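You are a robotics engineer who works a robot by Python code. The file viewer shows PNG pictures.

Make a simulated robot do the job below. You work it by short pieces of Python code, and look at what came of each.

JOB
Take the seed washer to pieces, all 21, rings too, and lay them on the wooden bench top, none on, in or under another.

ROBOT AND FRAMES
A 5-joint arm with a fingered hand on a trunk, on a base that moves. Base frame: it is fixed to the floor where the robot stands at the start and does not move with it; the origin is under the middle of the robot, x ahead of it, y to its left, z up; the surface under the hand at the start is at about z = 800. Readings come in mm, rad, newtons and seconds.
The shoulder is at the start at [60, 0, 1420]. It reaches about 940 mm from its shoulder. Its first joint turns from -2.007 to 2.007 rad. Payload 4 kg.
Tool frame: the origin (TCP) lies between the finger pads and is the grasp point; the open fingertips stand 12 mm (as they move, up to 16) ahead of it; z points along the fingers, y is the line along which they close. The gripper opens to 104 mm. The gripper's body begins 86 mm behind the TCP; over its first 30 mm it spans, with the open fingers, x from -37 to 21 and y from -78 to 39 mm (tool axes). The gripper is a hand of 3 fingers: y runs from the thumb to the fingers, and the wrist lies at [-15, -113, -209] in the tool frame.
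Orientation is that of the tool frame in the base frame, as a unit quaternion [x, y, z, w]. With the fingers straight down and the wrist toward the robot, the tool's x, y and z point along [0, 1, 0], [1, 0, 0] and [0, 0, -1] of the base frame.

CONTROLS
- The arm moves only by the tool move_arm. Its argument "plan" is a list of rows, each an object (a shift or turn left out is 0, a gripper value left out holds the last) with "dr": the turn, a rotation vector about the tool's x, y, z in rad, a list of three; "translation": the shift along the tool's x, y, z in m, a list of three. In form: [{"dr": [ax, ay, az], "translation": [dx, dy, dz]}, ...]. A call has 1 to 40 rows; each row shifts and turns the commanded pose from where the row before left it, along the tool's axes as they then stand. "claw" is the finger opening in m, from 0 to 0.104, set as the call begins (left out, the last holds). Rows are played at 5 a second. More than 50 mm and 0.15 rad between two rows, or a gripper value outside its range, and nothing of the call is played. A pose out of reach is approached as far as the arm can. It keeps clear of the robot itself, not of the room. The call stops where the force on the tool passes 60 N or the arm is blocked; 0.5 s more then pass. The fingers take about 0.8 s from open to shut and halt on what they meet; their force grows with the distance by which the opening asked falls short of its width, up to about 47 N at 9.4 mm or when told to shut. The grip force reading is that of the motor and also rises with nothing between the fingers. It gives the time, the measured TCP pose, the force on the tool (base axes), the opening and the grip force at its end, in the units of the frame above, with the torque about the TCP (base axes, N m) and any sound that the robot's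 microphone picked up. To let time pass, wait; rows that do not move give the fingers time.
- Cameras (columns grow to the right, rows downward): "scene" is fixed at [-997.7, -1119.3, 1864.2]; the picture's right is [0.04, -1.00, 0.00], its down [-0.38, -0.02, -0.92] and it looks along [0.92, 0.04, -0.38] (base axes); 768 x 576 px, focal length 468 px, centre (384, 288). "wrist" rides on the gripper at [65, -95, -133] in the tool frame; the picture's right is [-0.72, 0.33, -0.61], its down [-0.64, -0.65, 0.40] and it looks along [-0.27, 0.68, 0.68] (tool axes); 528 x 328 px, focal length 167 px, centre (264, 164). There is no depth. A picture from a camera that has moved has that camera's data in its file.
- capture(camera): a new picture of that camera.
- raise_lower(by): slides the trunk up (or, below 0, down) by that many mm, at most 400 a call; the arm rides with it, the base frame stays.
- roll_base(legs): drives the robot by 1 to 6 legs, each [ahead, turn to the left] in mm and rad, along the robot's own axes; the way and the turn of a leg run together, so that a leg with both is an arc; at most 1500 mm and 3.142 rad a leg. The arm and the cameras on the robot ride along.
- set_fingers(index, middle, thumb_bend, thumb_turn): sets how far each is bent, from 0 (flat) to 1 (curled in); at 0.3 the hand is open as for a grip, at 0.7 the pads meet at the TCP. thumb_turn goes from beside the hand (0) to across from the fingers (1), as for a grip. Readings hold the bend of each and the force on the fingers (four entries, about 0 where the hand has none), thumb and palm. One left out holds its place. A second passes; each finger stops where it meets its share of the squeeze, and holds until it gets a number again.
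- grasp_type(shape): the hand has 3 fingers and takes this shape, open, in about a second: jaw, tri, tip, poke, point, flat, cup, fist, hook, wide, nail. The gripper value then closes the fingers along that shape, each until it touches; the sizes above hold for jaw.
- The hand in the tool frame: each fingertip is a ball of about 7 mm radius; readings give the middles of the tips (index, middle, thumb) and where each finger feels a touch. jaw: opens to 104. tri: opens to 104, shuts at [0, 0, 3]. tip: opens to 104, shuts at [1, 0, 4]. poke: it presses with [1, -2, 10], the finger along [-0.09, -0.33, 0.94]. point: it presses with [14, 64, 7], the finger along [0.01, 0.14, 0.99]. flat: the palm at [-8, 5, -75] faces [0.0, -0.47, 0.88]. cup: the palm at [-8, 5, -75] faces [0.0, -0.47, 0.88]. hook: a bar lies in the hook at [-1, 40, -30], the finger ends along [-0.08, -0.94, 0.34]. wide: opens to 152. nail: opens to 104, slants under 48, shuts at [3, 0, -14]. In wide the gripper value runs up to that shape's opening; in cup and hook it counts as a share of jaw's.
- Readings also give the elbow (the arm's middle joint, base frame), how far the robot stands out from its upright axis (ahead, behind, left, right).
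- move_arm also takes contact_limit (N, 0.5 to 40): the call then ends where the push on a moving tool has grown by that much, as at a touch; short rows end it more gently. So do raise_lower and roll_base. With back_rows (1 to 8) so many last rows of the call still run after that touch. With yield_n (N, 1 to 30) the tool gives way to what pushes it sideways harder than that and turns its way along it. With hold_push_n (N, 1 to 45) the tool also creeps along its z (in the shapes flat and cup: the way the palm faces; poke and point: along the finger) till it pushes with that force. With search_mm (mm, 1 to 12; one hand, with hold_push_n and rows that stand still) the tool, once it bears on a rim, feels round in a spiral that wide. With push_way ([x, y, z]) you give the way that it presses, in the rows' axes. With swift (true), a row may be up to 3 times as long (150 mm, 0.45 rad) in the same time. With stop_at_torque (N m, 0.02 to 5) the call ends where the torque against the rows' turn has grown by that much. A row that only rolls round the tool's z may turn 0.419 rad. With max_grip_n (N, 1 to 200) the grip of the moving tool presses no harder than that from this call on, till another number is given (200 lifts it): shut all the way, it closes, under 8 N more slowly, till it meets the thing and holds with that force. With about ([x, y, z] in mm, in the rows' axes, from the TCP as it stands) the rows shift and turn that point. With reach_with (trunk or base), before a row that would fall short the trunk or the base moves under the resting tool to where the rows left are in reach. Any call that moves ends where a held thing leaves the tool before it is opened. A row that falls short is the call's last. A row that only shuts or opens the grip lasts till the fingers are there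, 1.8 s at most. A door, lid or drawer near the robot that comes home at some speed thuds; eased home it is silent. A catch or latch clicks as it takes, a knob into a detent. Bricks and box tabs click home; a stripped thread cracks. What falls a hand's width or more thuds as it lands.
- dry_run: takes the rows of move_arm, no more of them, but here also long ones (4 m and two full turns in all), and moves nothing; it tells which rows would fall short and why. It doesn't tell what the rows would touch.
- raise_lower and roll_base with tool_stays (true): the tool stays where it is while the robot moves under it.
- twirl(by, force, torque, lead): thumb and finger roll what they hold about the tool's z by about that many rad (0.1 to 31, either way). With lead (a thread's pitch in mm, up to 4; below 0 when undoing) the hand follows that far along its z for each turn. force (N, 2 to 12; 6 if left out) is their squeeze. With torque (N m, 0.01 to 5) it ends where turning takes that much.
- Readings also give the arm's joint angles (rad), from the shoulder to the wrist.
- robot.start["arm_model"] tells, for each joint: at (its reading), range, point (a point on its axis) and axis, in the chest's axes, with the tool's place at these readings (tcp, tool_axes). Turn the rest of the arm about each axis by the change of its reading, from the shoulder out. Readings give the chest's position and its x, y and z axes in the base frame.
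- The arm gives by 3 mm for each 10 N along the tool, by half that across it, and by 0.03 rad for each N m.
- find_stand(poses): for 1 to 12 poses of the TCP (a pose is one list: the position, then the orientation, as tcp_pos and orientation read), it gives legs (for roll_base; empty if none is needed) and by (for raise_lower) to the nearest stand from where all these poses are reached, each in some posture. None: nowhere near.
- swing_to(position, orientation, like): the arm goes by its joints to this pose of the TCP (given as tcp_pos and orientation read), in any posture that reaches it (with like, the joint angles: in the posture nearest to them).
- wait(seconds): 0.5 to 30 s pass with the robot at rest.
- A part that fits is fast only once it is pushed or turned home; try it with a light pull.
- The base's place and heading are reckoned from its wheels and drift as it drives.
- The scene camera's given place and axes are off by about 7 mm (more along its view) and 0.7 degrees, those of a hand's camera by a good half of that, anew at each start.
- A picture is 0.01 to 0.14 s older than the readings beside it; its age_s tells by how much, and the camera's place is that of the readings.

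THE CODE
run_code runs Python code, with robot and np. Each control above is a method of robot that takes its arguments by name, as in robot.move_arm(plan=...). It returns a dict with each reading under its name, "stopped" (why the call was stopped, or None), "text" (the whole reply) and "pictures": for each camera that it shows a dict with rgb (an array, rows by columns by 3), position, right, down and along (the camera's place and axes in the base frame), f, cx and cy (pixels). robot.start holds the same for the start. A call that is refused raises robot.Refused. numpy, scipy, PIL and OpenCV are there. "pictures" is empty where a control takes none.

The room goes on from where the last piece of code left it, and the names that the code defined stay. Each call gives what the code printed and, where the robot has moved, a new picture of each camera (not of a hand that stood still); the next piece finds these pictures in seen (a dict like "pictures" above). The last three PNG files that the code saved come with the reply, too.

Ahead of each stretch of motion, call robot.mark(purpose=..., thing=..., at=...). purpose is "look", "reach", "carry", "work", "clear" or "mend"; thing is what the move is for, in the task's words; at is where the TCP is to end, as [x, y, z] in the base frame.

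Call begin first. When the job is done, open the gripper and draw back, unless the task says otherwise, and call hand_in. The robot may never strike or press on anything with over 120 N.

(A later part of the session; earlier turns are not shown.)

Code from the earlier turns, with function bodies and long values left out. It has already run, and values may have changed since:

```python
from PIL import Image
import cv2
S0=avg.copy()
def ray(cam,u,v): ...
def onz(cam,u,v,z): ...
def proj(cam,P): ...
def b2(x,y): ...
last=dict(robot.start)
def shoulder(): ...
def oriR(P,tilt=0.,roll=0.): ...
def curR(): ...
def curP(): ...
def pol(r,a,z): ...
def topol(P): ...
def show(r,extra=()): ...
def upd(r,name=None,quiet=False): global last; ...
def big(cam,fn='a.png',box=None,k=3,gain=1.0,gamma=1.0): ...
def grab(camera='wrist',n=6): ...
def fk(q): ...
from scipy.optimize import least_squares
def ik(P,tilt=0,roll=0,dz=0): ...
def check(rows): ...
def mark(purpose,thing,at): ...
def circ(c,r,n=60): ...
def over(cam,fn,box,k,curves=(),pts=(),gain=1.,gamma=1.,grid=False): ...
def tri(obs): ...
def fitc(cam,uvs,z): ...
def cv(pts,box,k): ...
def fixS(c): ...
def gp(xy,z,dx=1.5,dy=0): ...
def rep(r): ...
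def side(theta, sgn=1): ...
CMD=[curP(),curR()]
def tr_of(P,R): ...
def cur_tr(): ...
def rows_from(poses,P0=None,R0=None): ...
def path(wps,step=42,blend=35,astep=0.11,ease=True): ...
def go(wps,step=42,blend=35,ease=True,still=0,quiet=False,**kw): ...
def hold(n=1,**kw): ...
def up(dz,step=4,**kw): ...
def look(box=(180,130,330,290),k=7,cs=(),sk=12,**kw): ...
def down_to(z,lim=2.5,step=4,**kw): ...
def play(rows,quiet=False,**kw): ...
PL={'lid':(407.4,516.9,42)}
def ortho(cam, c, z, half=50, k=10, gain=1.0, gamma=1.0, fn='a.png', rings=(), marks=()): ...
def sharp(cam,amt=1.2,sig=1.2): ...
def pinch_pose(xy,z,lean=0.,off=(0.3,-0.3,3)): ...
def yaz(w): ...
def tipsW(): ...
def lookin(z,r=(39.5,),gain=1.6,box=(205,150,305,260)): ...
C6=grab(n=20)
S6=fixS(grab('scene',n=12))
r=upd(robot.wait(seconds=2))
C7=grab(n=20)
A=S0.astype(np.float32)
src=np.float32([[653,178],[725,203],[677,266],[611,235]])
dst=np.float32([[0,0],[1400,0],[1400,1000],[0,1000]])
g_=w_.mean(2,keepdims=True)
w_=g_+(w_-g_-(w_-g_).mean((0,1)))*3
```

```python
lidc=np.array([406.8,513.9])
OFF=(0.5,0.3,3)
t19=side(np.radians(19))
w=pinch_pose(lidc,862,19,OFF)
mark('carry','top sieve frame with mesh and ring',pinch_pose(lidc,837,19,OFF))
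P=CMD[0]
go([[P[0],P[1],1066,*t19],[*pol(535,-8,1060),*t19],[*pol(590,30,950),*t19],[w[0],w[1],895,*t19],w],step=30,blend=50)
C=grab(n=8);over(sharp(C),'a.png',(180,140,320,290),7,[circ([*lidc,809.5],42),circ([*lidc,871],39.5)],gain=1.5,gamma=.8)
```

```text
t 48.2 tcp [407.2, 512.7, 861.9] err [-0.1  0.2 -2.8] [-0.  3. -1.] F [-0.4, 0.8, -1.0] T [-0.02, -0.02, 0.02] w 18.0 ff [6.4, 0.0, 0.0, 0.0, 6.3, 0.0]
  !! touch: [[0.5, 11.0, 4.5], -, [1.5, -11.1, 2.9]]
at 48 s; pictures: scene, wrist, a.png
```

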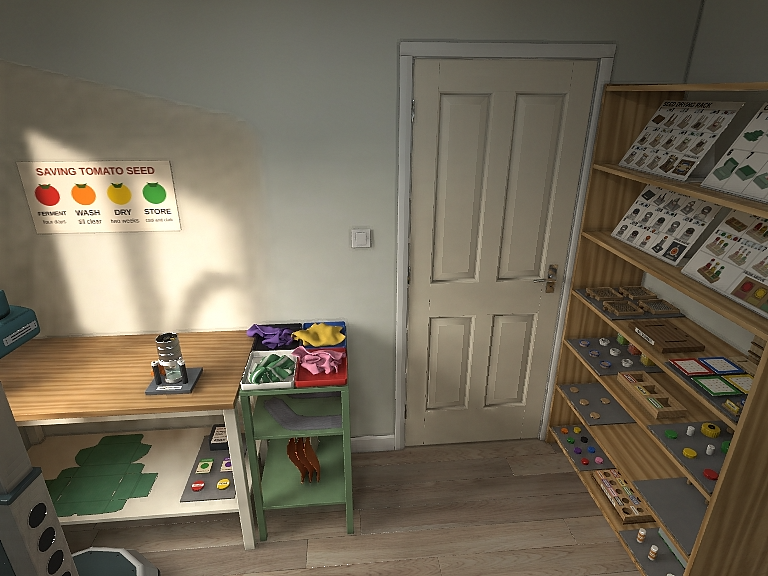

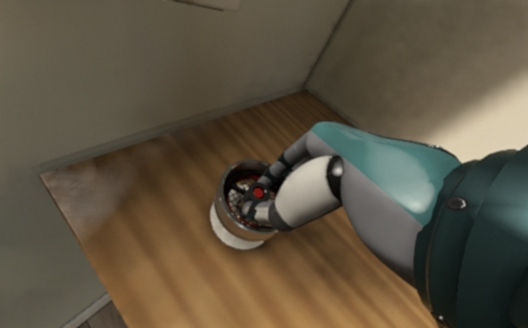

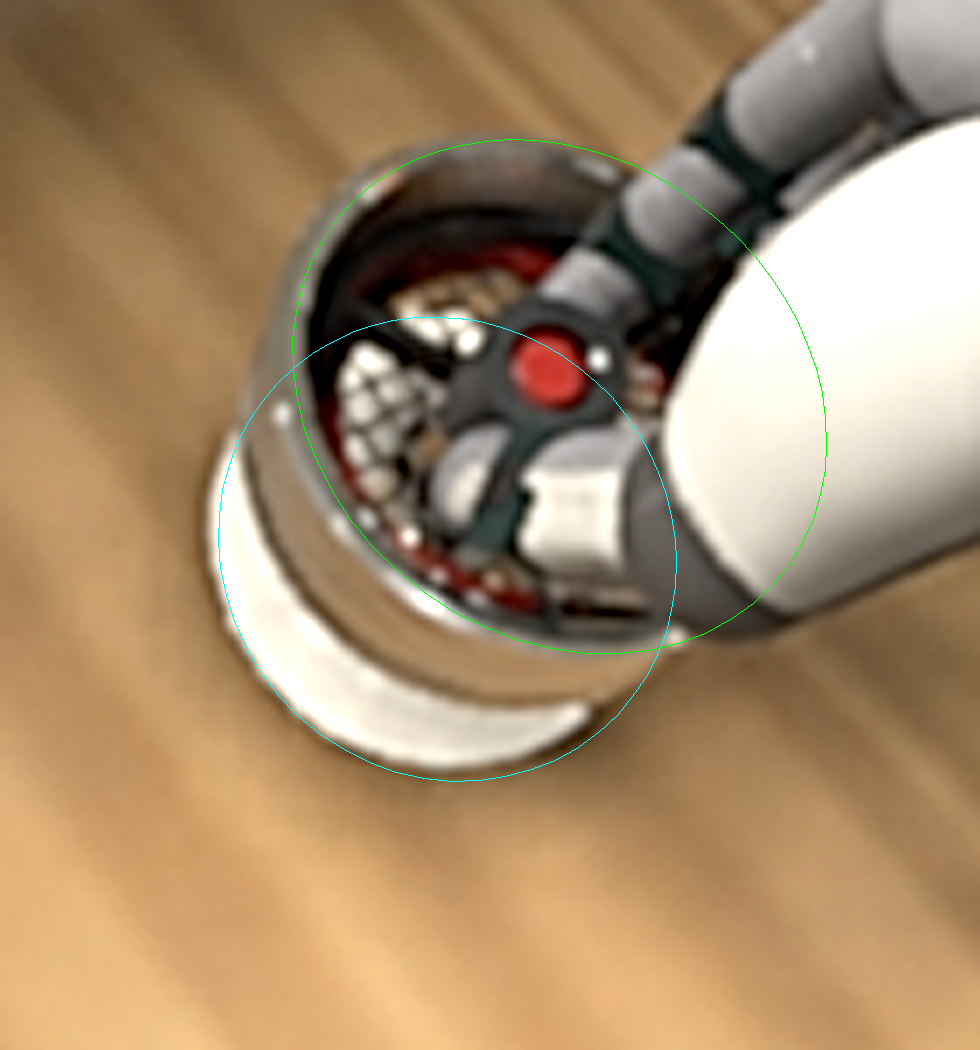

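```python
bx=(180,140,320,290)
pts=cv([(222,450),(207,520),(225,615),(280,700),(360,750),(450,768),(540,748)],bx,7)
Q=np.array([onz(C,u,v,808) for u,v in pts])[:,:2]
s=least_squares(lambda x:np.linalg.norm(Q-x,axis=1)-42,lidc);print(s.x,s.fun)
lidc=(lidc+2*s.x)/3
w=pinch_pose(lidc,828,19,OFF);w1=pinch_pose(lidc,850,19,OFF)
go([w1,w],step=4,ease=False,contact_limit=2.5,blend=5)
C=grab(n=8);over(sharp(C),'a.png',bx,7,[circ([*lidc,809.5],42)],gain=1.5,gamma=.8)
```

```text
[406.55 516.72] [-0.2   0.08 -0.02  0.23 -0.11 -0.05 -0.06]
t 50.2 tcp [407.1, 515.5, 841.6] err [0.  1.1 0. ] [-0.  3. -0.] F [-1.0, 0.7, 0.4] T [-0.02, -0.04, -0.04] w 18.1 ff [6.9, 0.1, 0.0, 0.0, 7.2, 0.0]
  !! touch: [[1.6, 10.7, 4.3], -, [0.3, -12.3, 3.7]]
  !! stopped in row 8: the force on the tool changed by as much as was asked; the commanded pose now lies on the row's line, as far along as the tool got
at 50 s; pictures: scene, wrist, a.png
```

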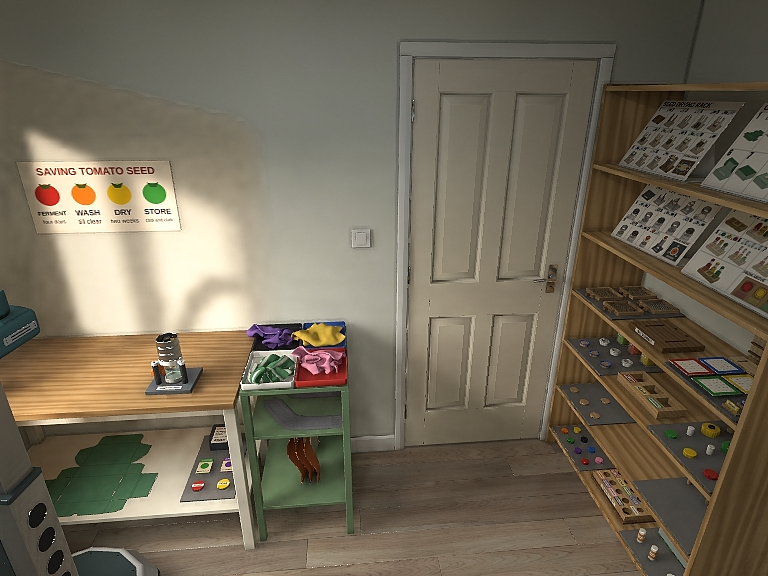

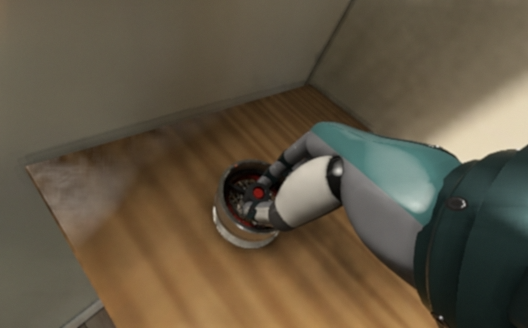

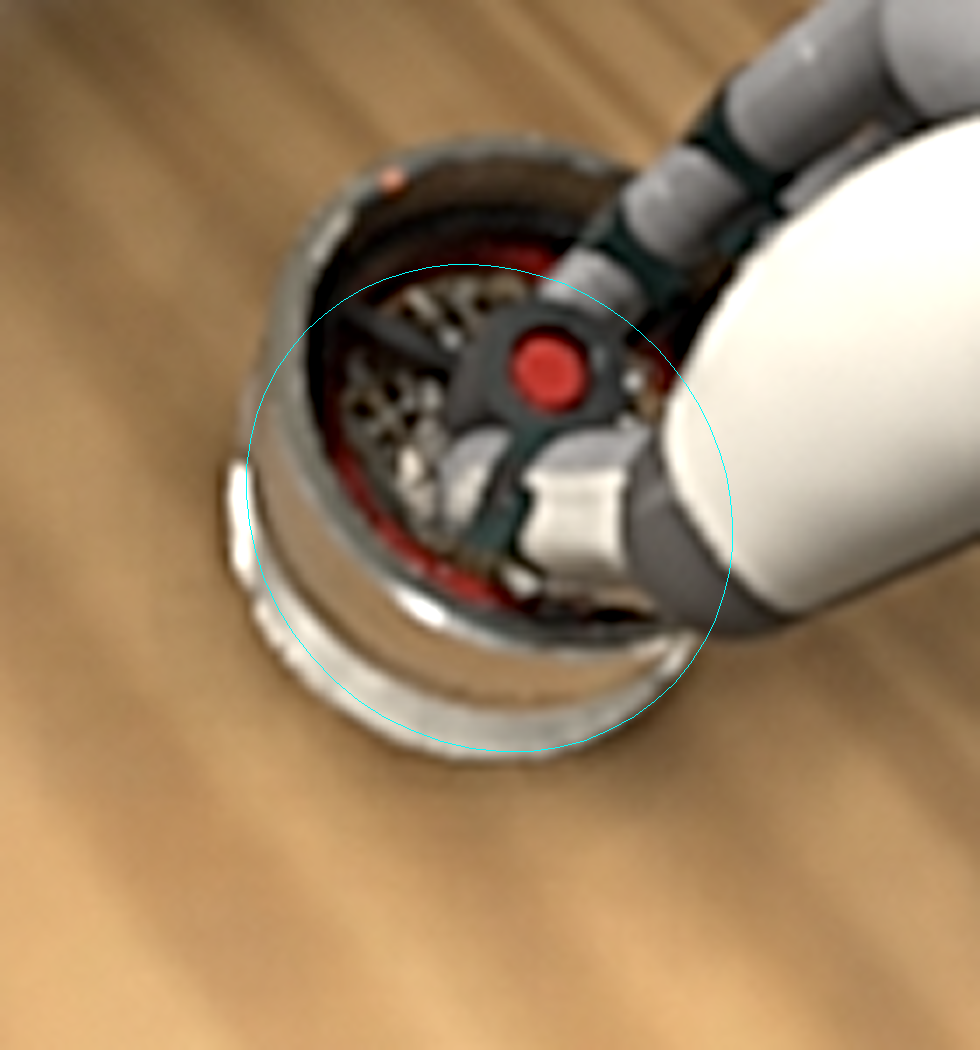

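```python
uc=(curP()+curR()@np.array([0.8,-0.6,3]))[:2];print(uc)
g=gp(uc,838,dx=1.5)
mark('reach','top sieve frame',g)
hold(1,claw=0.027)
P=CMD[0]
go([[P[0],P[1],858,*t19],gp(uc,872)],step=16,blend=8)
r=upd(robot.grasp_type(shape='jaw'),quiet=True)
C=grab(n=8);over(sharp(C),'b.png',bx,7,[circ([*uc,847],39.5),circ([*lidc,809.5],42)],gain=1.5,gamma=.8)
go([g],step=16,claw=0.098)
C8=grab(n=8);over(sharp(C8),'a.png',bx,7,[circ([*uc,847],39.5),circ([*lidc,809.5],42)],gain=1.5,gamma=.8)
```

```text
[405.71 516.71]
t 51.1 tcp [407.2, 515.6, 841.6] err [0.1 1.2 0. ] [-3.  2. -2.] F [0.2, -0.1, 0.7] T [0.04, 0.01, -0.01] w 26.6 ff [0.0, 0.0, 0.0, 0.0, 0.3, 0.1]
  !! mean force: [0.24, -0.01, 0.46]
  !! touch: [-, -, [-5.4, -22.9, 11.8]]
t 53.8 tcp [404.6, 519.1, 873.0] err [0.1 1.5 1. ] [ 3.  1. -4.] F [1.3, 0.7, 0.3] T [-0.01, 0.02, 0.0] w 28.6 ff [0.0, 0.0, 0.0, 0.1, 0.1, 0.0]
t 56.3 tcp [403.5, 516.7, 838.7] err [-1.  -0.9  0.7] [ 3.  1. -4.] F [0.0, -1.1, -0.5] T [0.03, 0.01, -0.04] w 94.6 ff [0.0, 0.0, 0.0, 0.0, 0.0, 0.0]
at 56 s; pictures: scene, wrist, b.png, a.png
```

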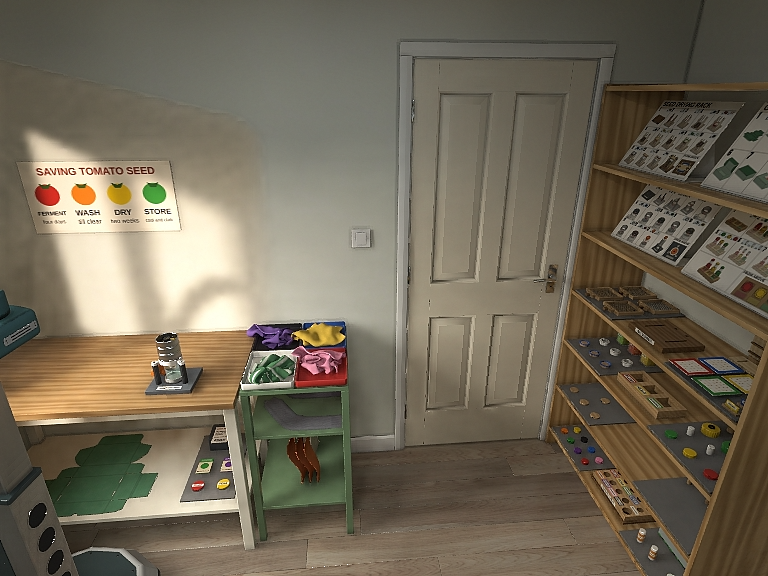

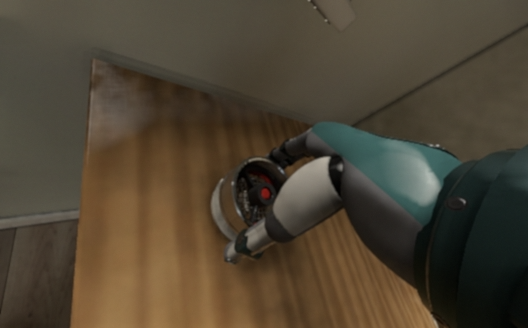

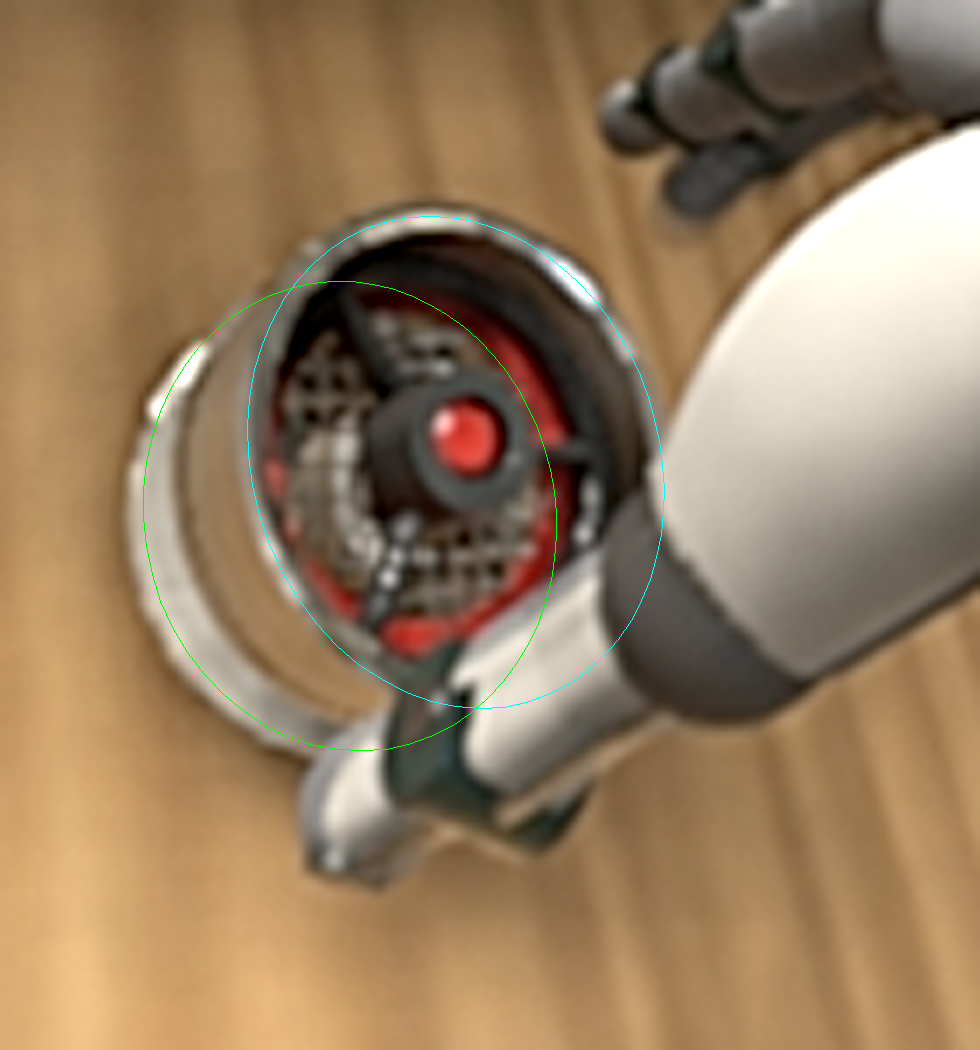

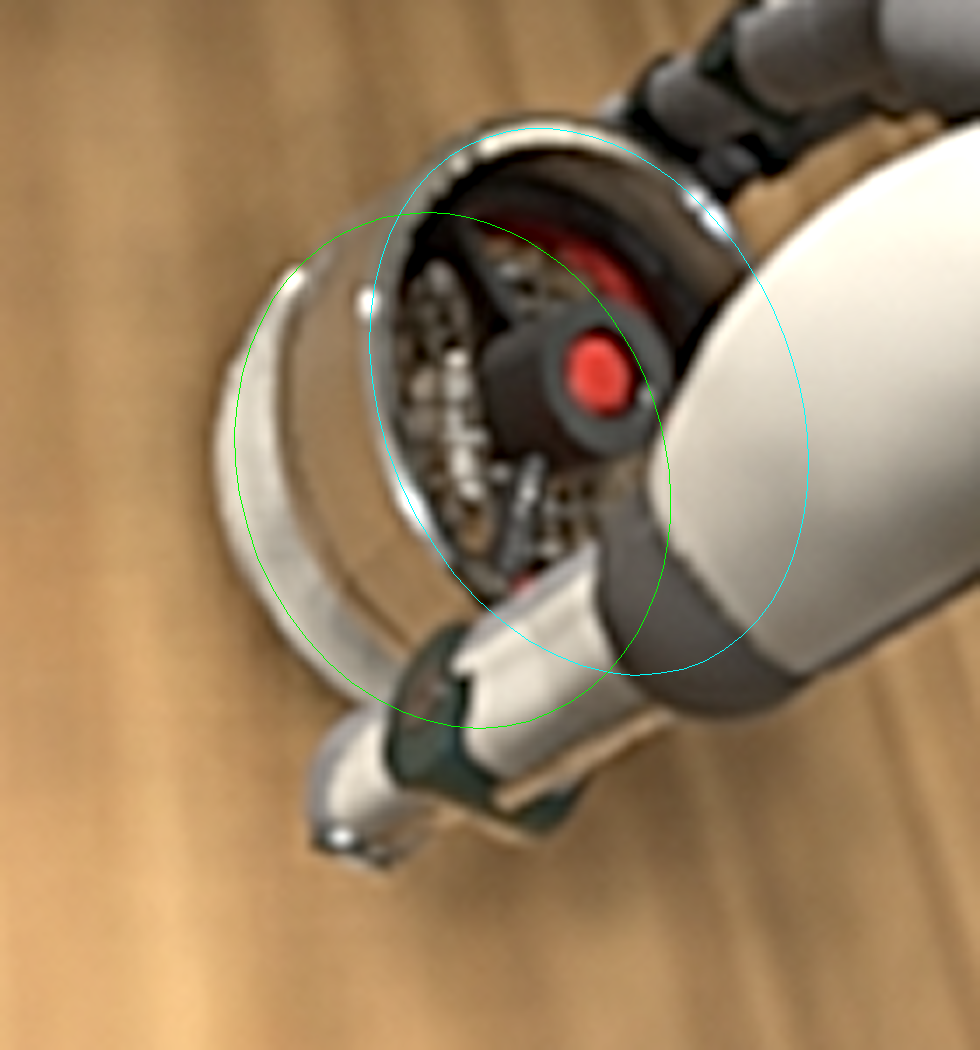

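```python
ortho(sharp(C),uc,847,gain=2,gamma=.8,fn='b.png',rings=(39.5,35.5,12))
ortho(sharp(C8),uc,847,gain=2,gamma=.8,fn='a.png',rings=(39.5,35.5,12))
```

```text
at 56 s; pictures: b.png, a.png
```

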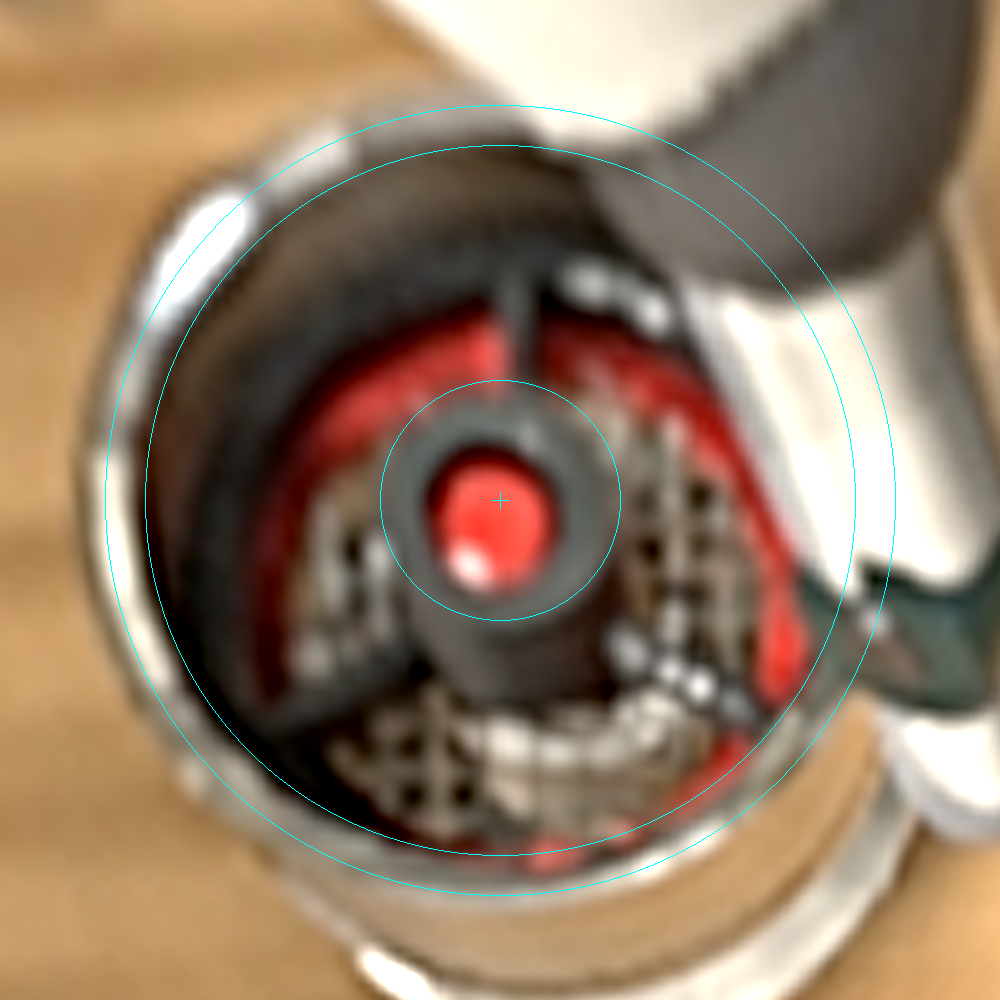

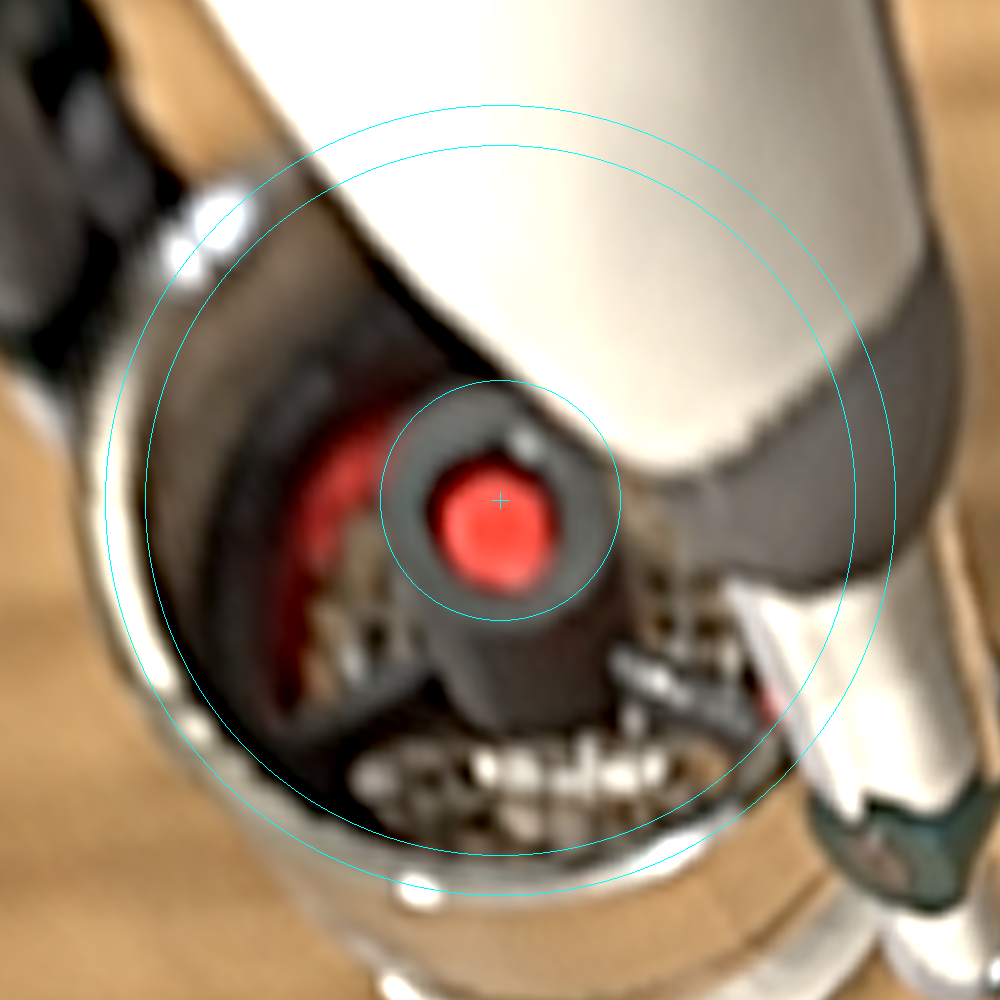

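```python
uc=np.array([406.2,518.0])
hold(1,claw=0,max_grip_n=25)
print(last['fingertips'])
C9=grab(n=8)
mark('work','ring out of the top sieve frame',CMD[0]+[0,0,-6])
down_to(CMD[0][2]-14,lim=12,step=2)
C10=grab(n=8)
over(sharp(C9),'b.png',bx,7,gain=1.5,gamma=.8)
over(sharp(C10),'a.png',bx,7,gain=1.5,gamma=.8)
```

```text
t 57.8 tcp [403.4, 516.9, 838.4] err [-1.1 -0.7  0.4] [ 3.  1. -4.] F [-0.1, -1.1, 0.8] T [0.06, 0.0, 0.0] w 75.3 ff [15.7, 7.7, 0.0, 0.1, 24.2, 0.0]
  !! mean force: [-0.17, 0.12, -0.15]
  !! touch: [[6.2, 40.0, 3.8], [-9.6, 40.0, 4.4], [-0.2, -40.3, 2.6]]
[[6.1, 43.9, 4.0], [-10.7, 44.4, 3.9], [-0.4, -46.1, 2.6]]
t 59.9 tcp [405.5, 518.4, 832.4] err [1.  0.8 0. ] [ 2.  1. -4.] F [-1.4, 1.4, 3.8] T [-0.03, -0.01, 0.0] w 73.9 ff [16.2, 8.0, 0.0, 0.0, 24.8, 0.1]
  !! touch: [[5.9, 40.0, 3.6], [-10.1, 40.0, 3.9], [0.5, -40.3, 3.3]]
  !! heard: pop
  !! stopped in row 7: the force on the tool changed by as much as was asked; the commanded pose now lies on the row's line, as far along as the tool got
at 60 s; pictures: scene, wrist, b.png, a.png
```

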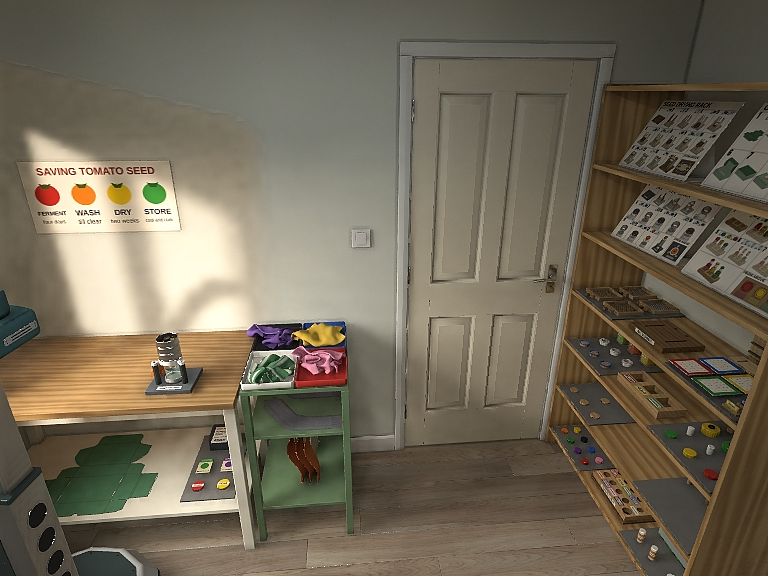

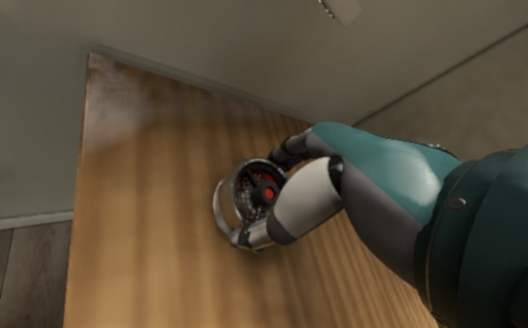

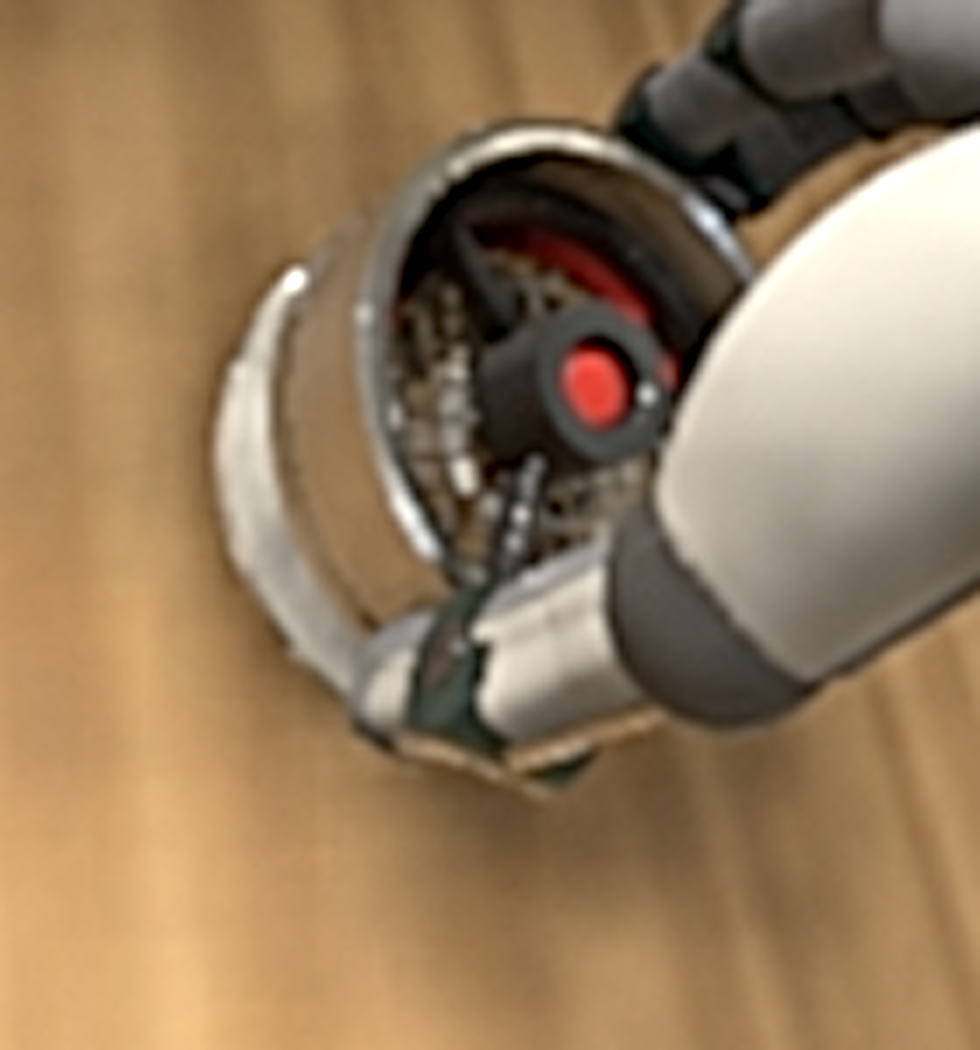

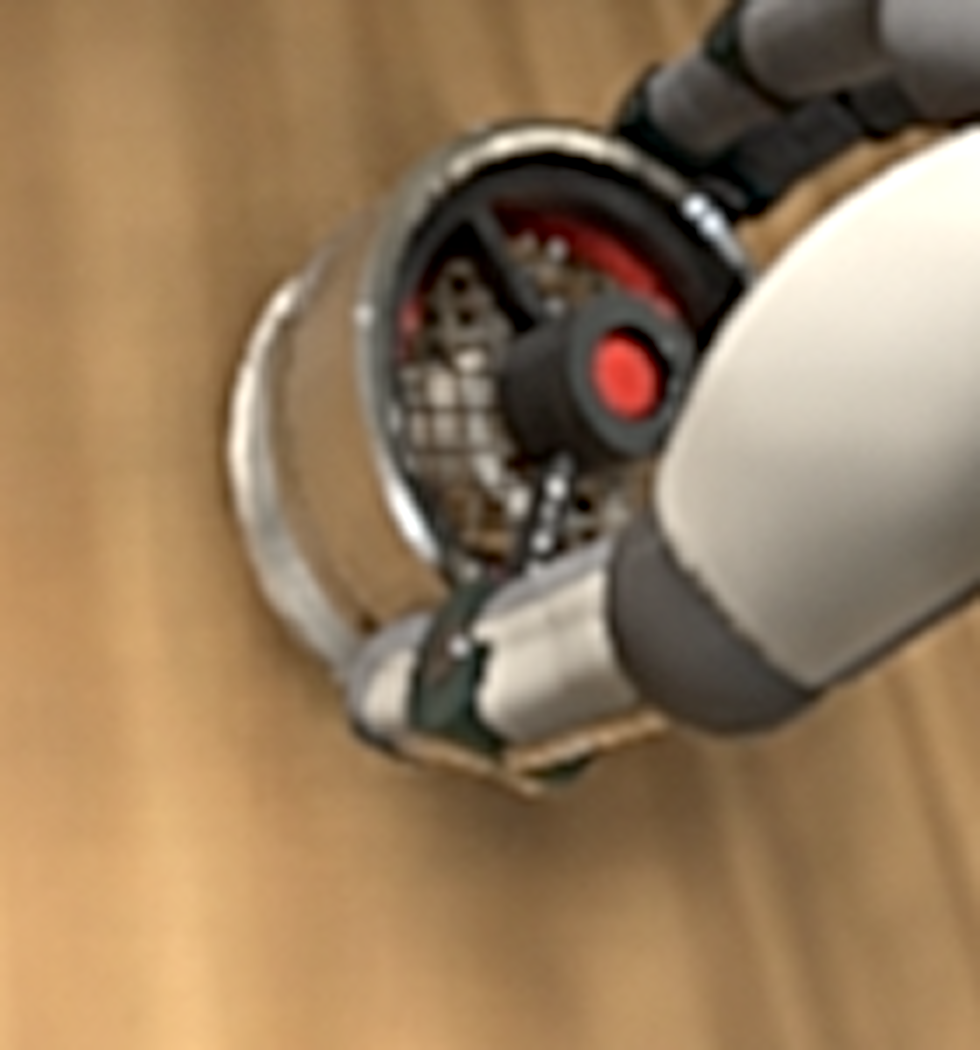

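```python
f1=pol(625,45.5,0)[:2]
g=gp(f1,823,dx=1.5)
mark('carry','top sieve frame',g)
P=CMD[0]
go([[P[0],P[1],868],[g[0],g[1],868],[g[0],g[1],834]],step=20,blend=16,max_grip_n=16)
down_to(815,lim=3,step=3)
C=grab(n=8);over(sharp(C),'a.png',bx,7,gain=1.5,gamma=.8)
```

```text
t 62.4 tcp [496.7, 447.7, 831.8] err [ 0.1  1.  -2.2] [-1.  3. -1.] F [0.0, -0.1, -0.8] T [0.06, -0.05, 0.04] w 73.6 ff [10.9, 5.8, 0.1, 0.0, 16.5, 0.1]
  !! touch: [[6.9, 39.9, 3.8], [-8.8, 40.4, 4.0], [0.6, -41.0, 2.3]]
t 64.0 tcp [496.8, 447.4, 822.1] err [0.1 0.2 0. ] [-1.  2. -1.] F [0.4, 0.3, 0.1] T [0.01, -0.03, 0.01] w 73.6 ff [10.8, 6.0, 0.0, 0.0, 16.5, 0.0]
  !! touch: [[6.9, 40.2, 4.7], [-9.8, 40.4, 4.4], [-0.7, -40.4, 3.7]]
  !! stopped in row 5: the force on the tool changed by as much as was asked; the commanded pose now lies on the row's line, as far along as the tool got
at 64 s; pictures: scene, wrist, a.png
```

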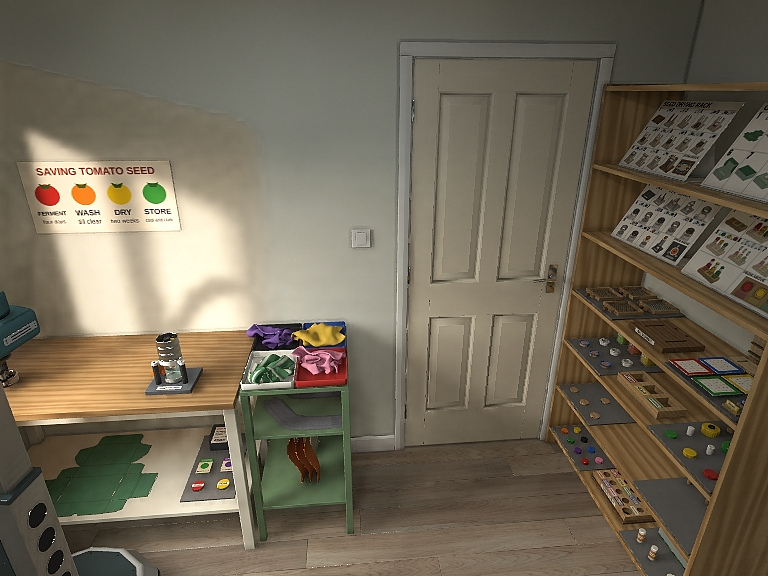

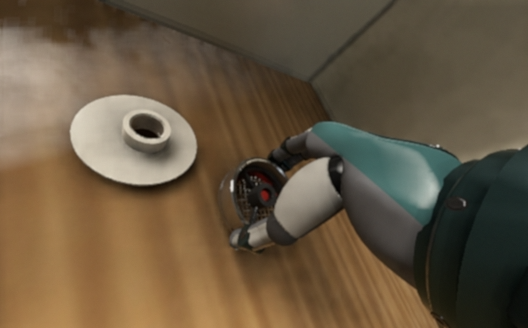

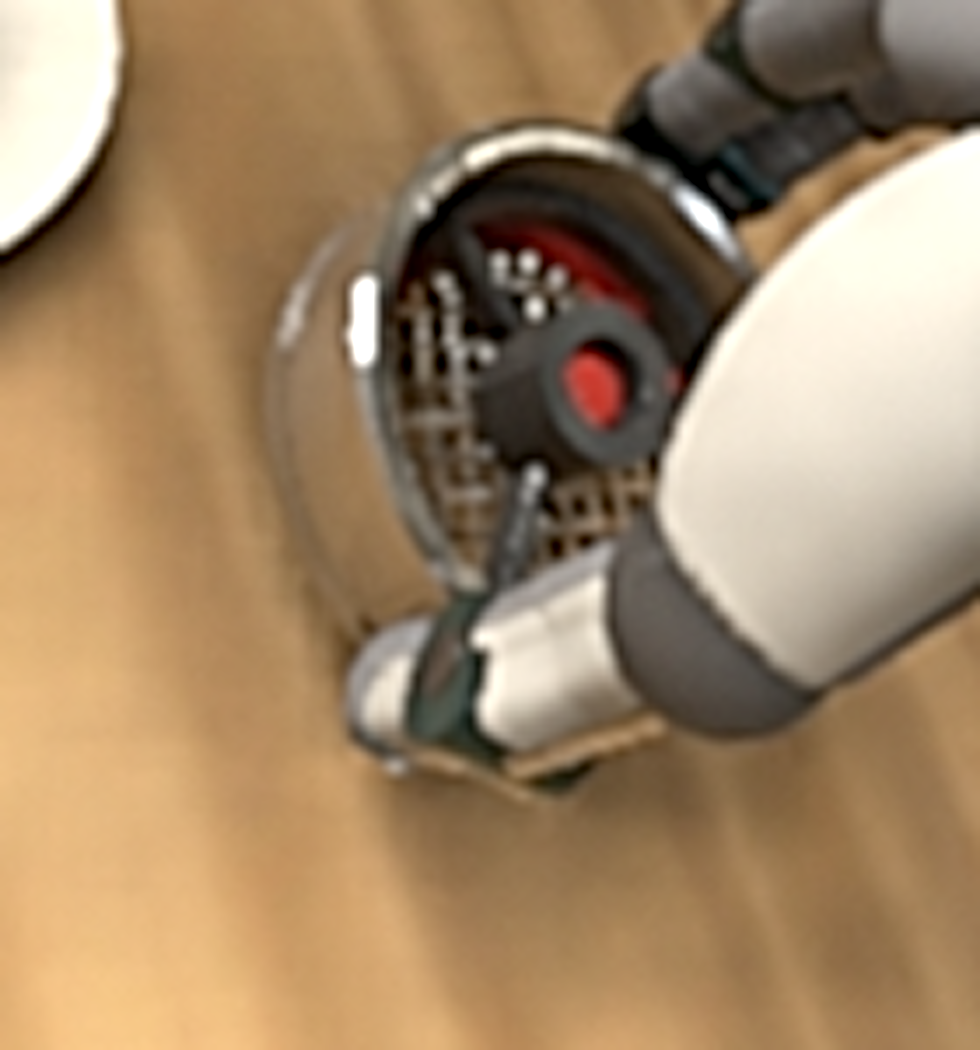

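```python
def go(wps,step=42,blend=35,ease=True,still=0,first=0,quiet=False,**kw):
    Z={'translation':[0,0,0]}
    rows=[Z]*first+path(wps,step,blend,ease=ease)+[Z]*still
    check(rows);return play(rows,quiet,**kw)
def shape(s):
    r=upd(robot.grasp_type(shape=s),quiet=True);rep(r);return r
uc=(curP()+curR()@np.array([-1.2,-0.2,3]))[:2];rim=curP()[2]+8.6;print(uc,rim)
PL['frame red']=(*uc,40)
mark('clear','top sieve frame',CMD[0]+[0,0,32])
w=pinch_pose(uc,rim+22,10,OFF)
P=CMD[0]
go([[P[0],P[1],rim+8],w],first=1,claw=0.098,step=20,blend=10)
mark('reach','red sieve ring',pinch_pose(uc,rim-7.5,19,OFF))
shape('tip')
go([pinch_pose(uc,rim+12,19,OFF)],claw=0.026,step=10,still=1)
C=grab(n=8)
ortho(sharp(C),uc,rim,gain=2,gamma=.8,fn='a.png',rings=(39.5,35.5,12),marks=[(*t[:2],7) for t in tipsW()[::2]],k=8)
print(tipsW())
```

```text
[497.49 446.4 ] 830.7
t 66.6 tcp [498.5, 445.6, 854.8] err [ 0.8  0.2 -0.8] [-0.  1.  0.] F [-0.1, -0.2, 0.5] T [0.02, 0.02, 0.0] w 95.1 ff [0.0, 0.0, 0.0, 0.0, 0.0, 0.0]
t 69.9 tcp [498.7, 444.6, 844.8] err [ 1.  -0.3 -0.6] [ 0. -2.  2.] F [0.7, 0.2, 0.4] T [-0.03, 0.02, 0.0] w 25.1 ff [0.0, 0.0, 0.1, 0.0, 0.0, 0.1]
[array([517.15, 452.44, 840.83]), array([503.02, 421.24, 886.  ]), array([478.67, 438.28, 842.46])]
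at 70 s; pictures: scene, wrist, a.png
```

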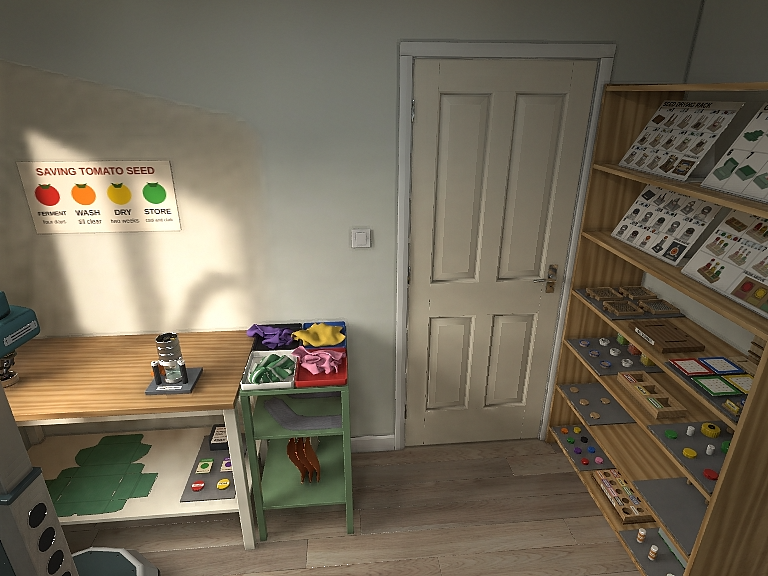

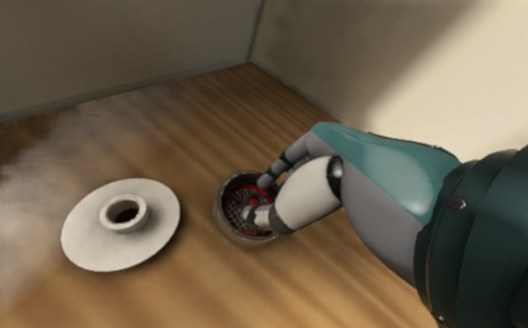

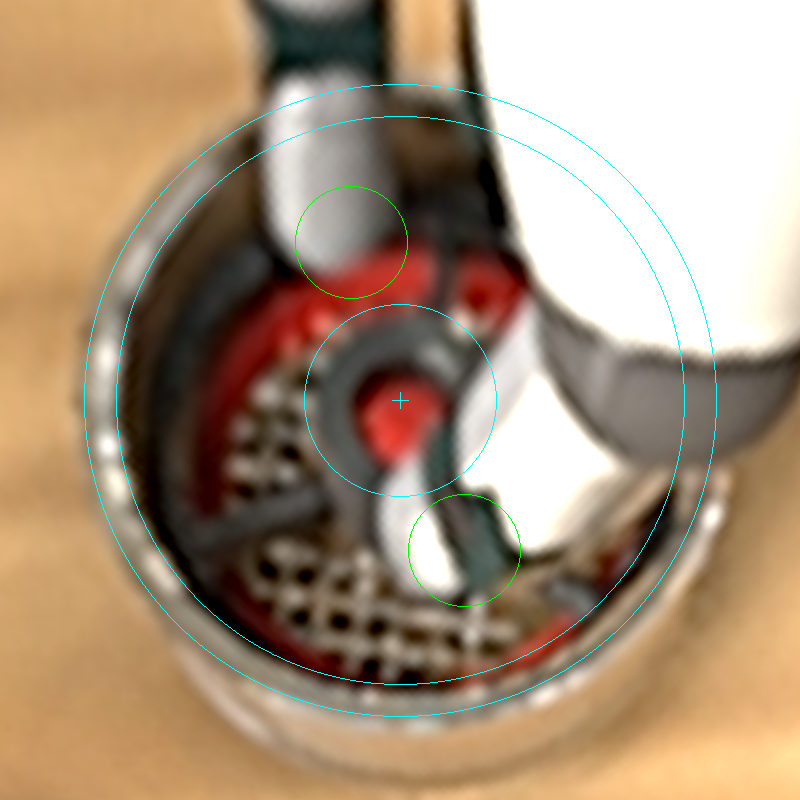

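```python
uc=np.array([496.0,447.0])
go([pinch_pose(uc,rim-7.3,19,OFF)],step=4,ease=False,contact_limit=2.5)
hold(1,claw=0,max_grip_n=6)
mark('work','red sieve ring',CMD[0]+[0,0,14])
up(14,step=3.5,contact_limit=4)
C=grab(n=8);over(sharp(C),'a.png',bx,7,[circ([*uc,rim],39.5)],gain=1.5,gamma=.8)
```

```text
t 71.4 tcp [496.6, 445.3, 826.5] err [ 0.4 -0.2  0.4] [ 0. -2. -1.] F [0.1, 0.6, 0.4] T [-0.02, 0.02, 0.04] w 25.0 ff [0.1, 0.0, 0.0, 0.1, 0.0, 0.0]
t 72.5 tcp [496.5, 445.3, 826.2] err [ 0.3 -0.2  0.1] [ 0. -2. -1.] F [-0.1, -0.2, -0.3] T [0.0, 0.01, -0.01] w 19.1 ff [5.2, 0.1, 0.1, 0.0, 5.2, 0.0]
  !! mean force: [0.03, -0.18, 0.31]
  !! touch: [[-0.1, 12.1, 4.1], -, [0.6, -10.3, 3.0]]
t 73.6 tcp [496.6, 444.7, 840.2] err [ 0.4 -0.8  0.1] [ 0. -2. -1.] F [-0.2, 0.1, 0.0] T [-0.03, -0.02, -0.01] w 18.8 ff [5.1, 0.0, 0.0, 0.0, 5.1, 0.0]
  !! touch: [[0.2, 12.1, 4.0], -, [-0.4, -10.5, 3.2]]
at 74 s; pictures: scene, wrist, a.png
```

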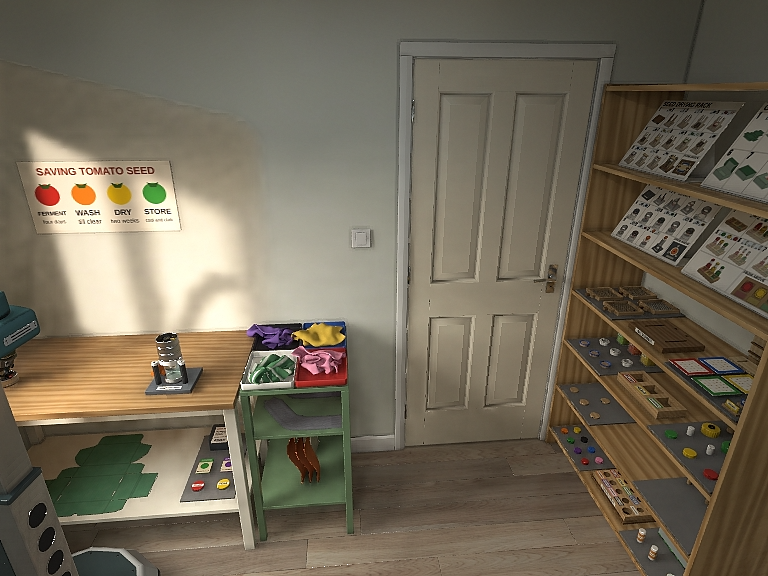

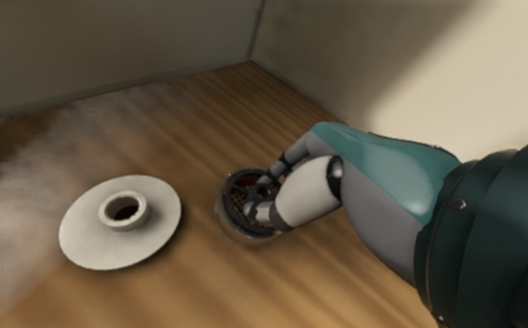

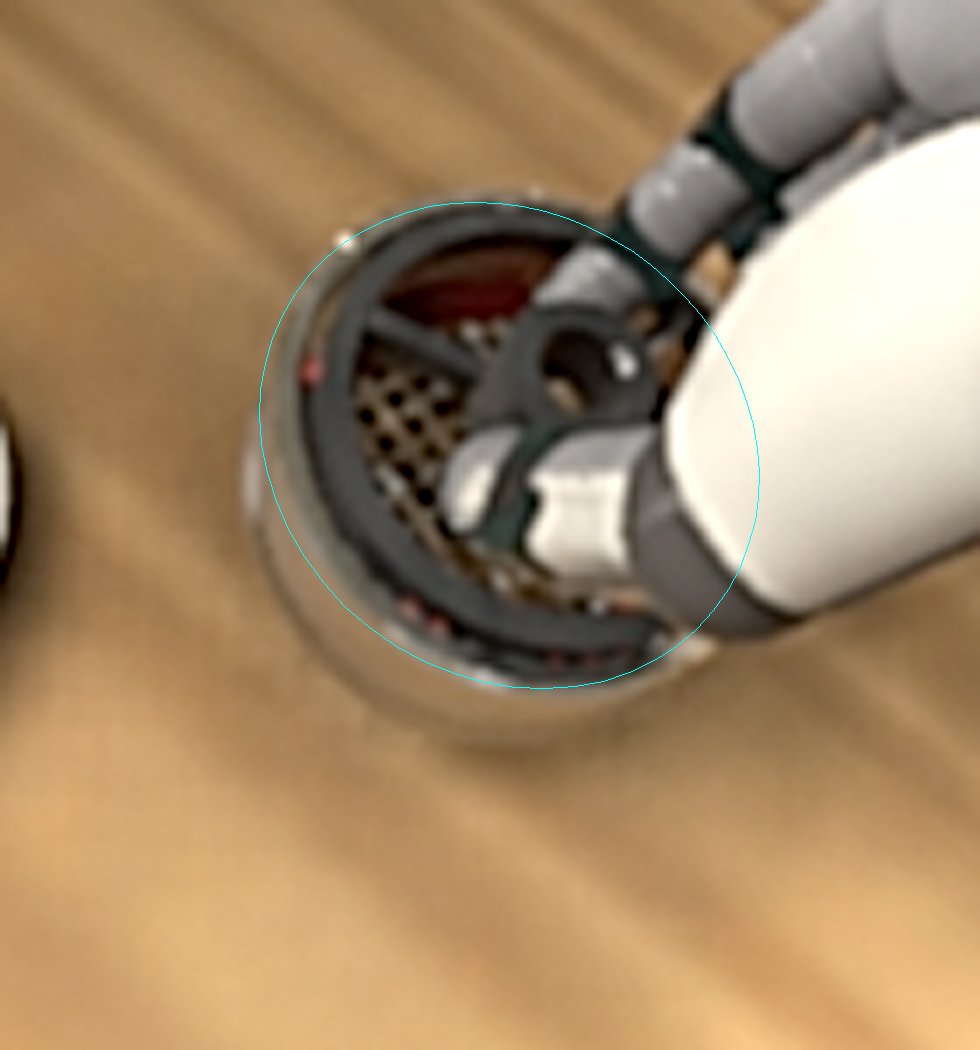

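```python
s1=pol(520,54.5,0)[:2]
w=pinch_pose(s1,821,19,OFF)
mark('carry','red sieve ring',pinch_pose(s1,811,19,OFF))
P=CMD[0]
go([[P[0],P[1],866,*t19],[w[0],w[1],860,*t19],w],step=26,blend=16)
down_to(806,lim=2,step=3)
C=grab(n=8);over(sharp(C),'a.png',bx,7,[circ([*s1,800],35)],gain=1.5,gamma=.8)
```

```text
t 76.0 tcp [362.6, 421.9, 822.1] err [ 0.3 -0.  -1.6] [-1.  0. -0.] F [0.2, 0.1, -0.2] T [-0.02, -0.03, 0.01] w 18.8 ff [5.2, 0.0, 0.0, 0.0, 5.1, 0.0]
  !! touch: [[0.2, 11.1, 3.4], -, [-0.1, -10.1, 2.6]]
t 77.6 tcp [363.0, 421.0, 811.3] err [ 0.6 -0.9  0. ] [-1.  0. -0.] F [-0.5, -0.1, 1.2] T [0.01, -0.01, 0.01] w 19.2 ff [5.2, 0.0, 0.1, 0.0, 5.6, 0.0]
  !! touch: [[0.3, 11.8, 4.1], -, [-1.3, -11.1, 2.5]]
  !! stopped in row 6: the force on the tool changed by as much as was asked; the commanded pose now lies on the row's line, as far along as the tool got
at 78 s; pictures: scene, wrist, a.png
```

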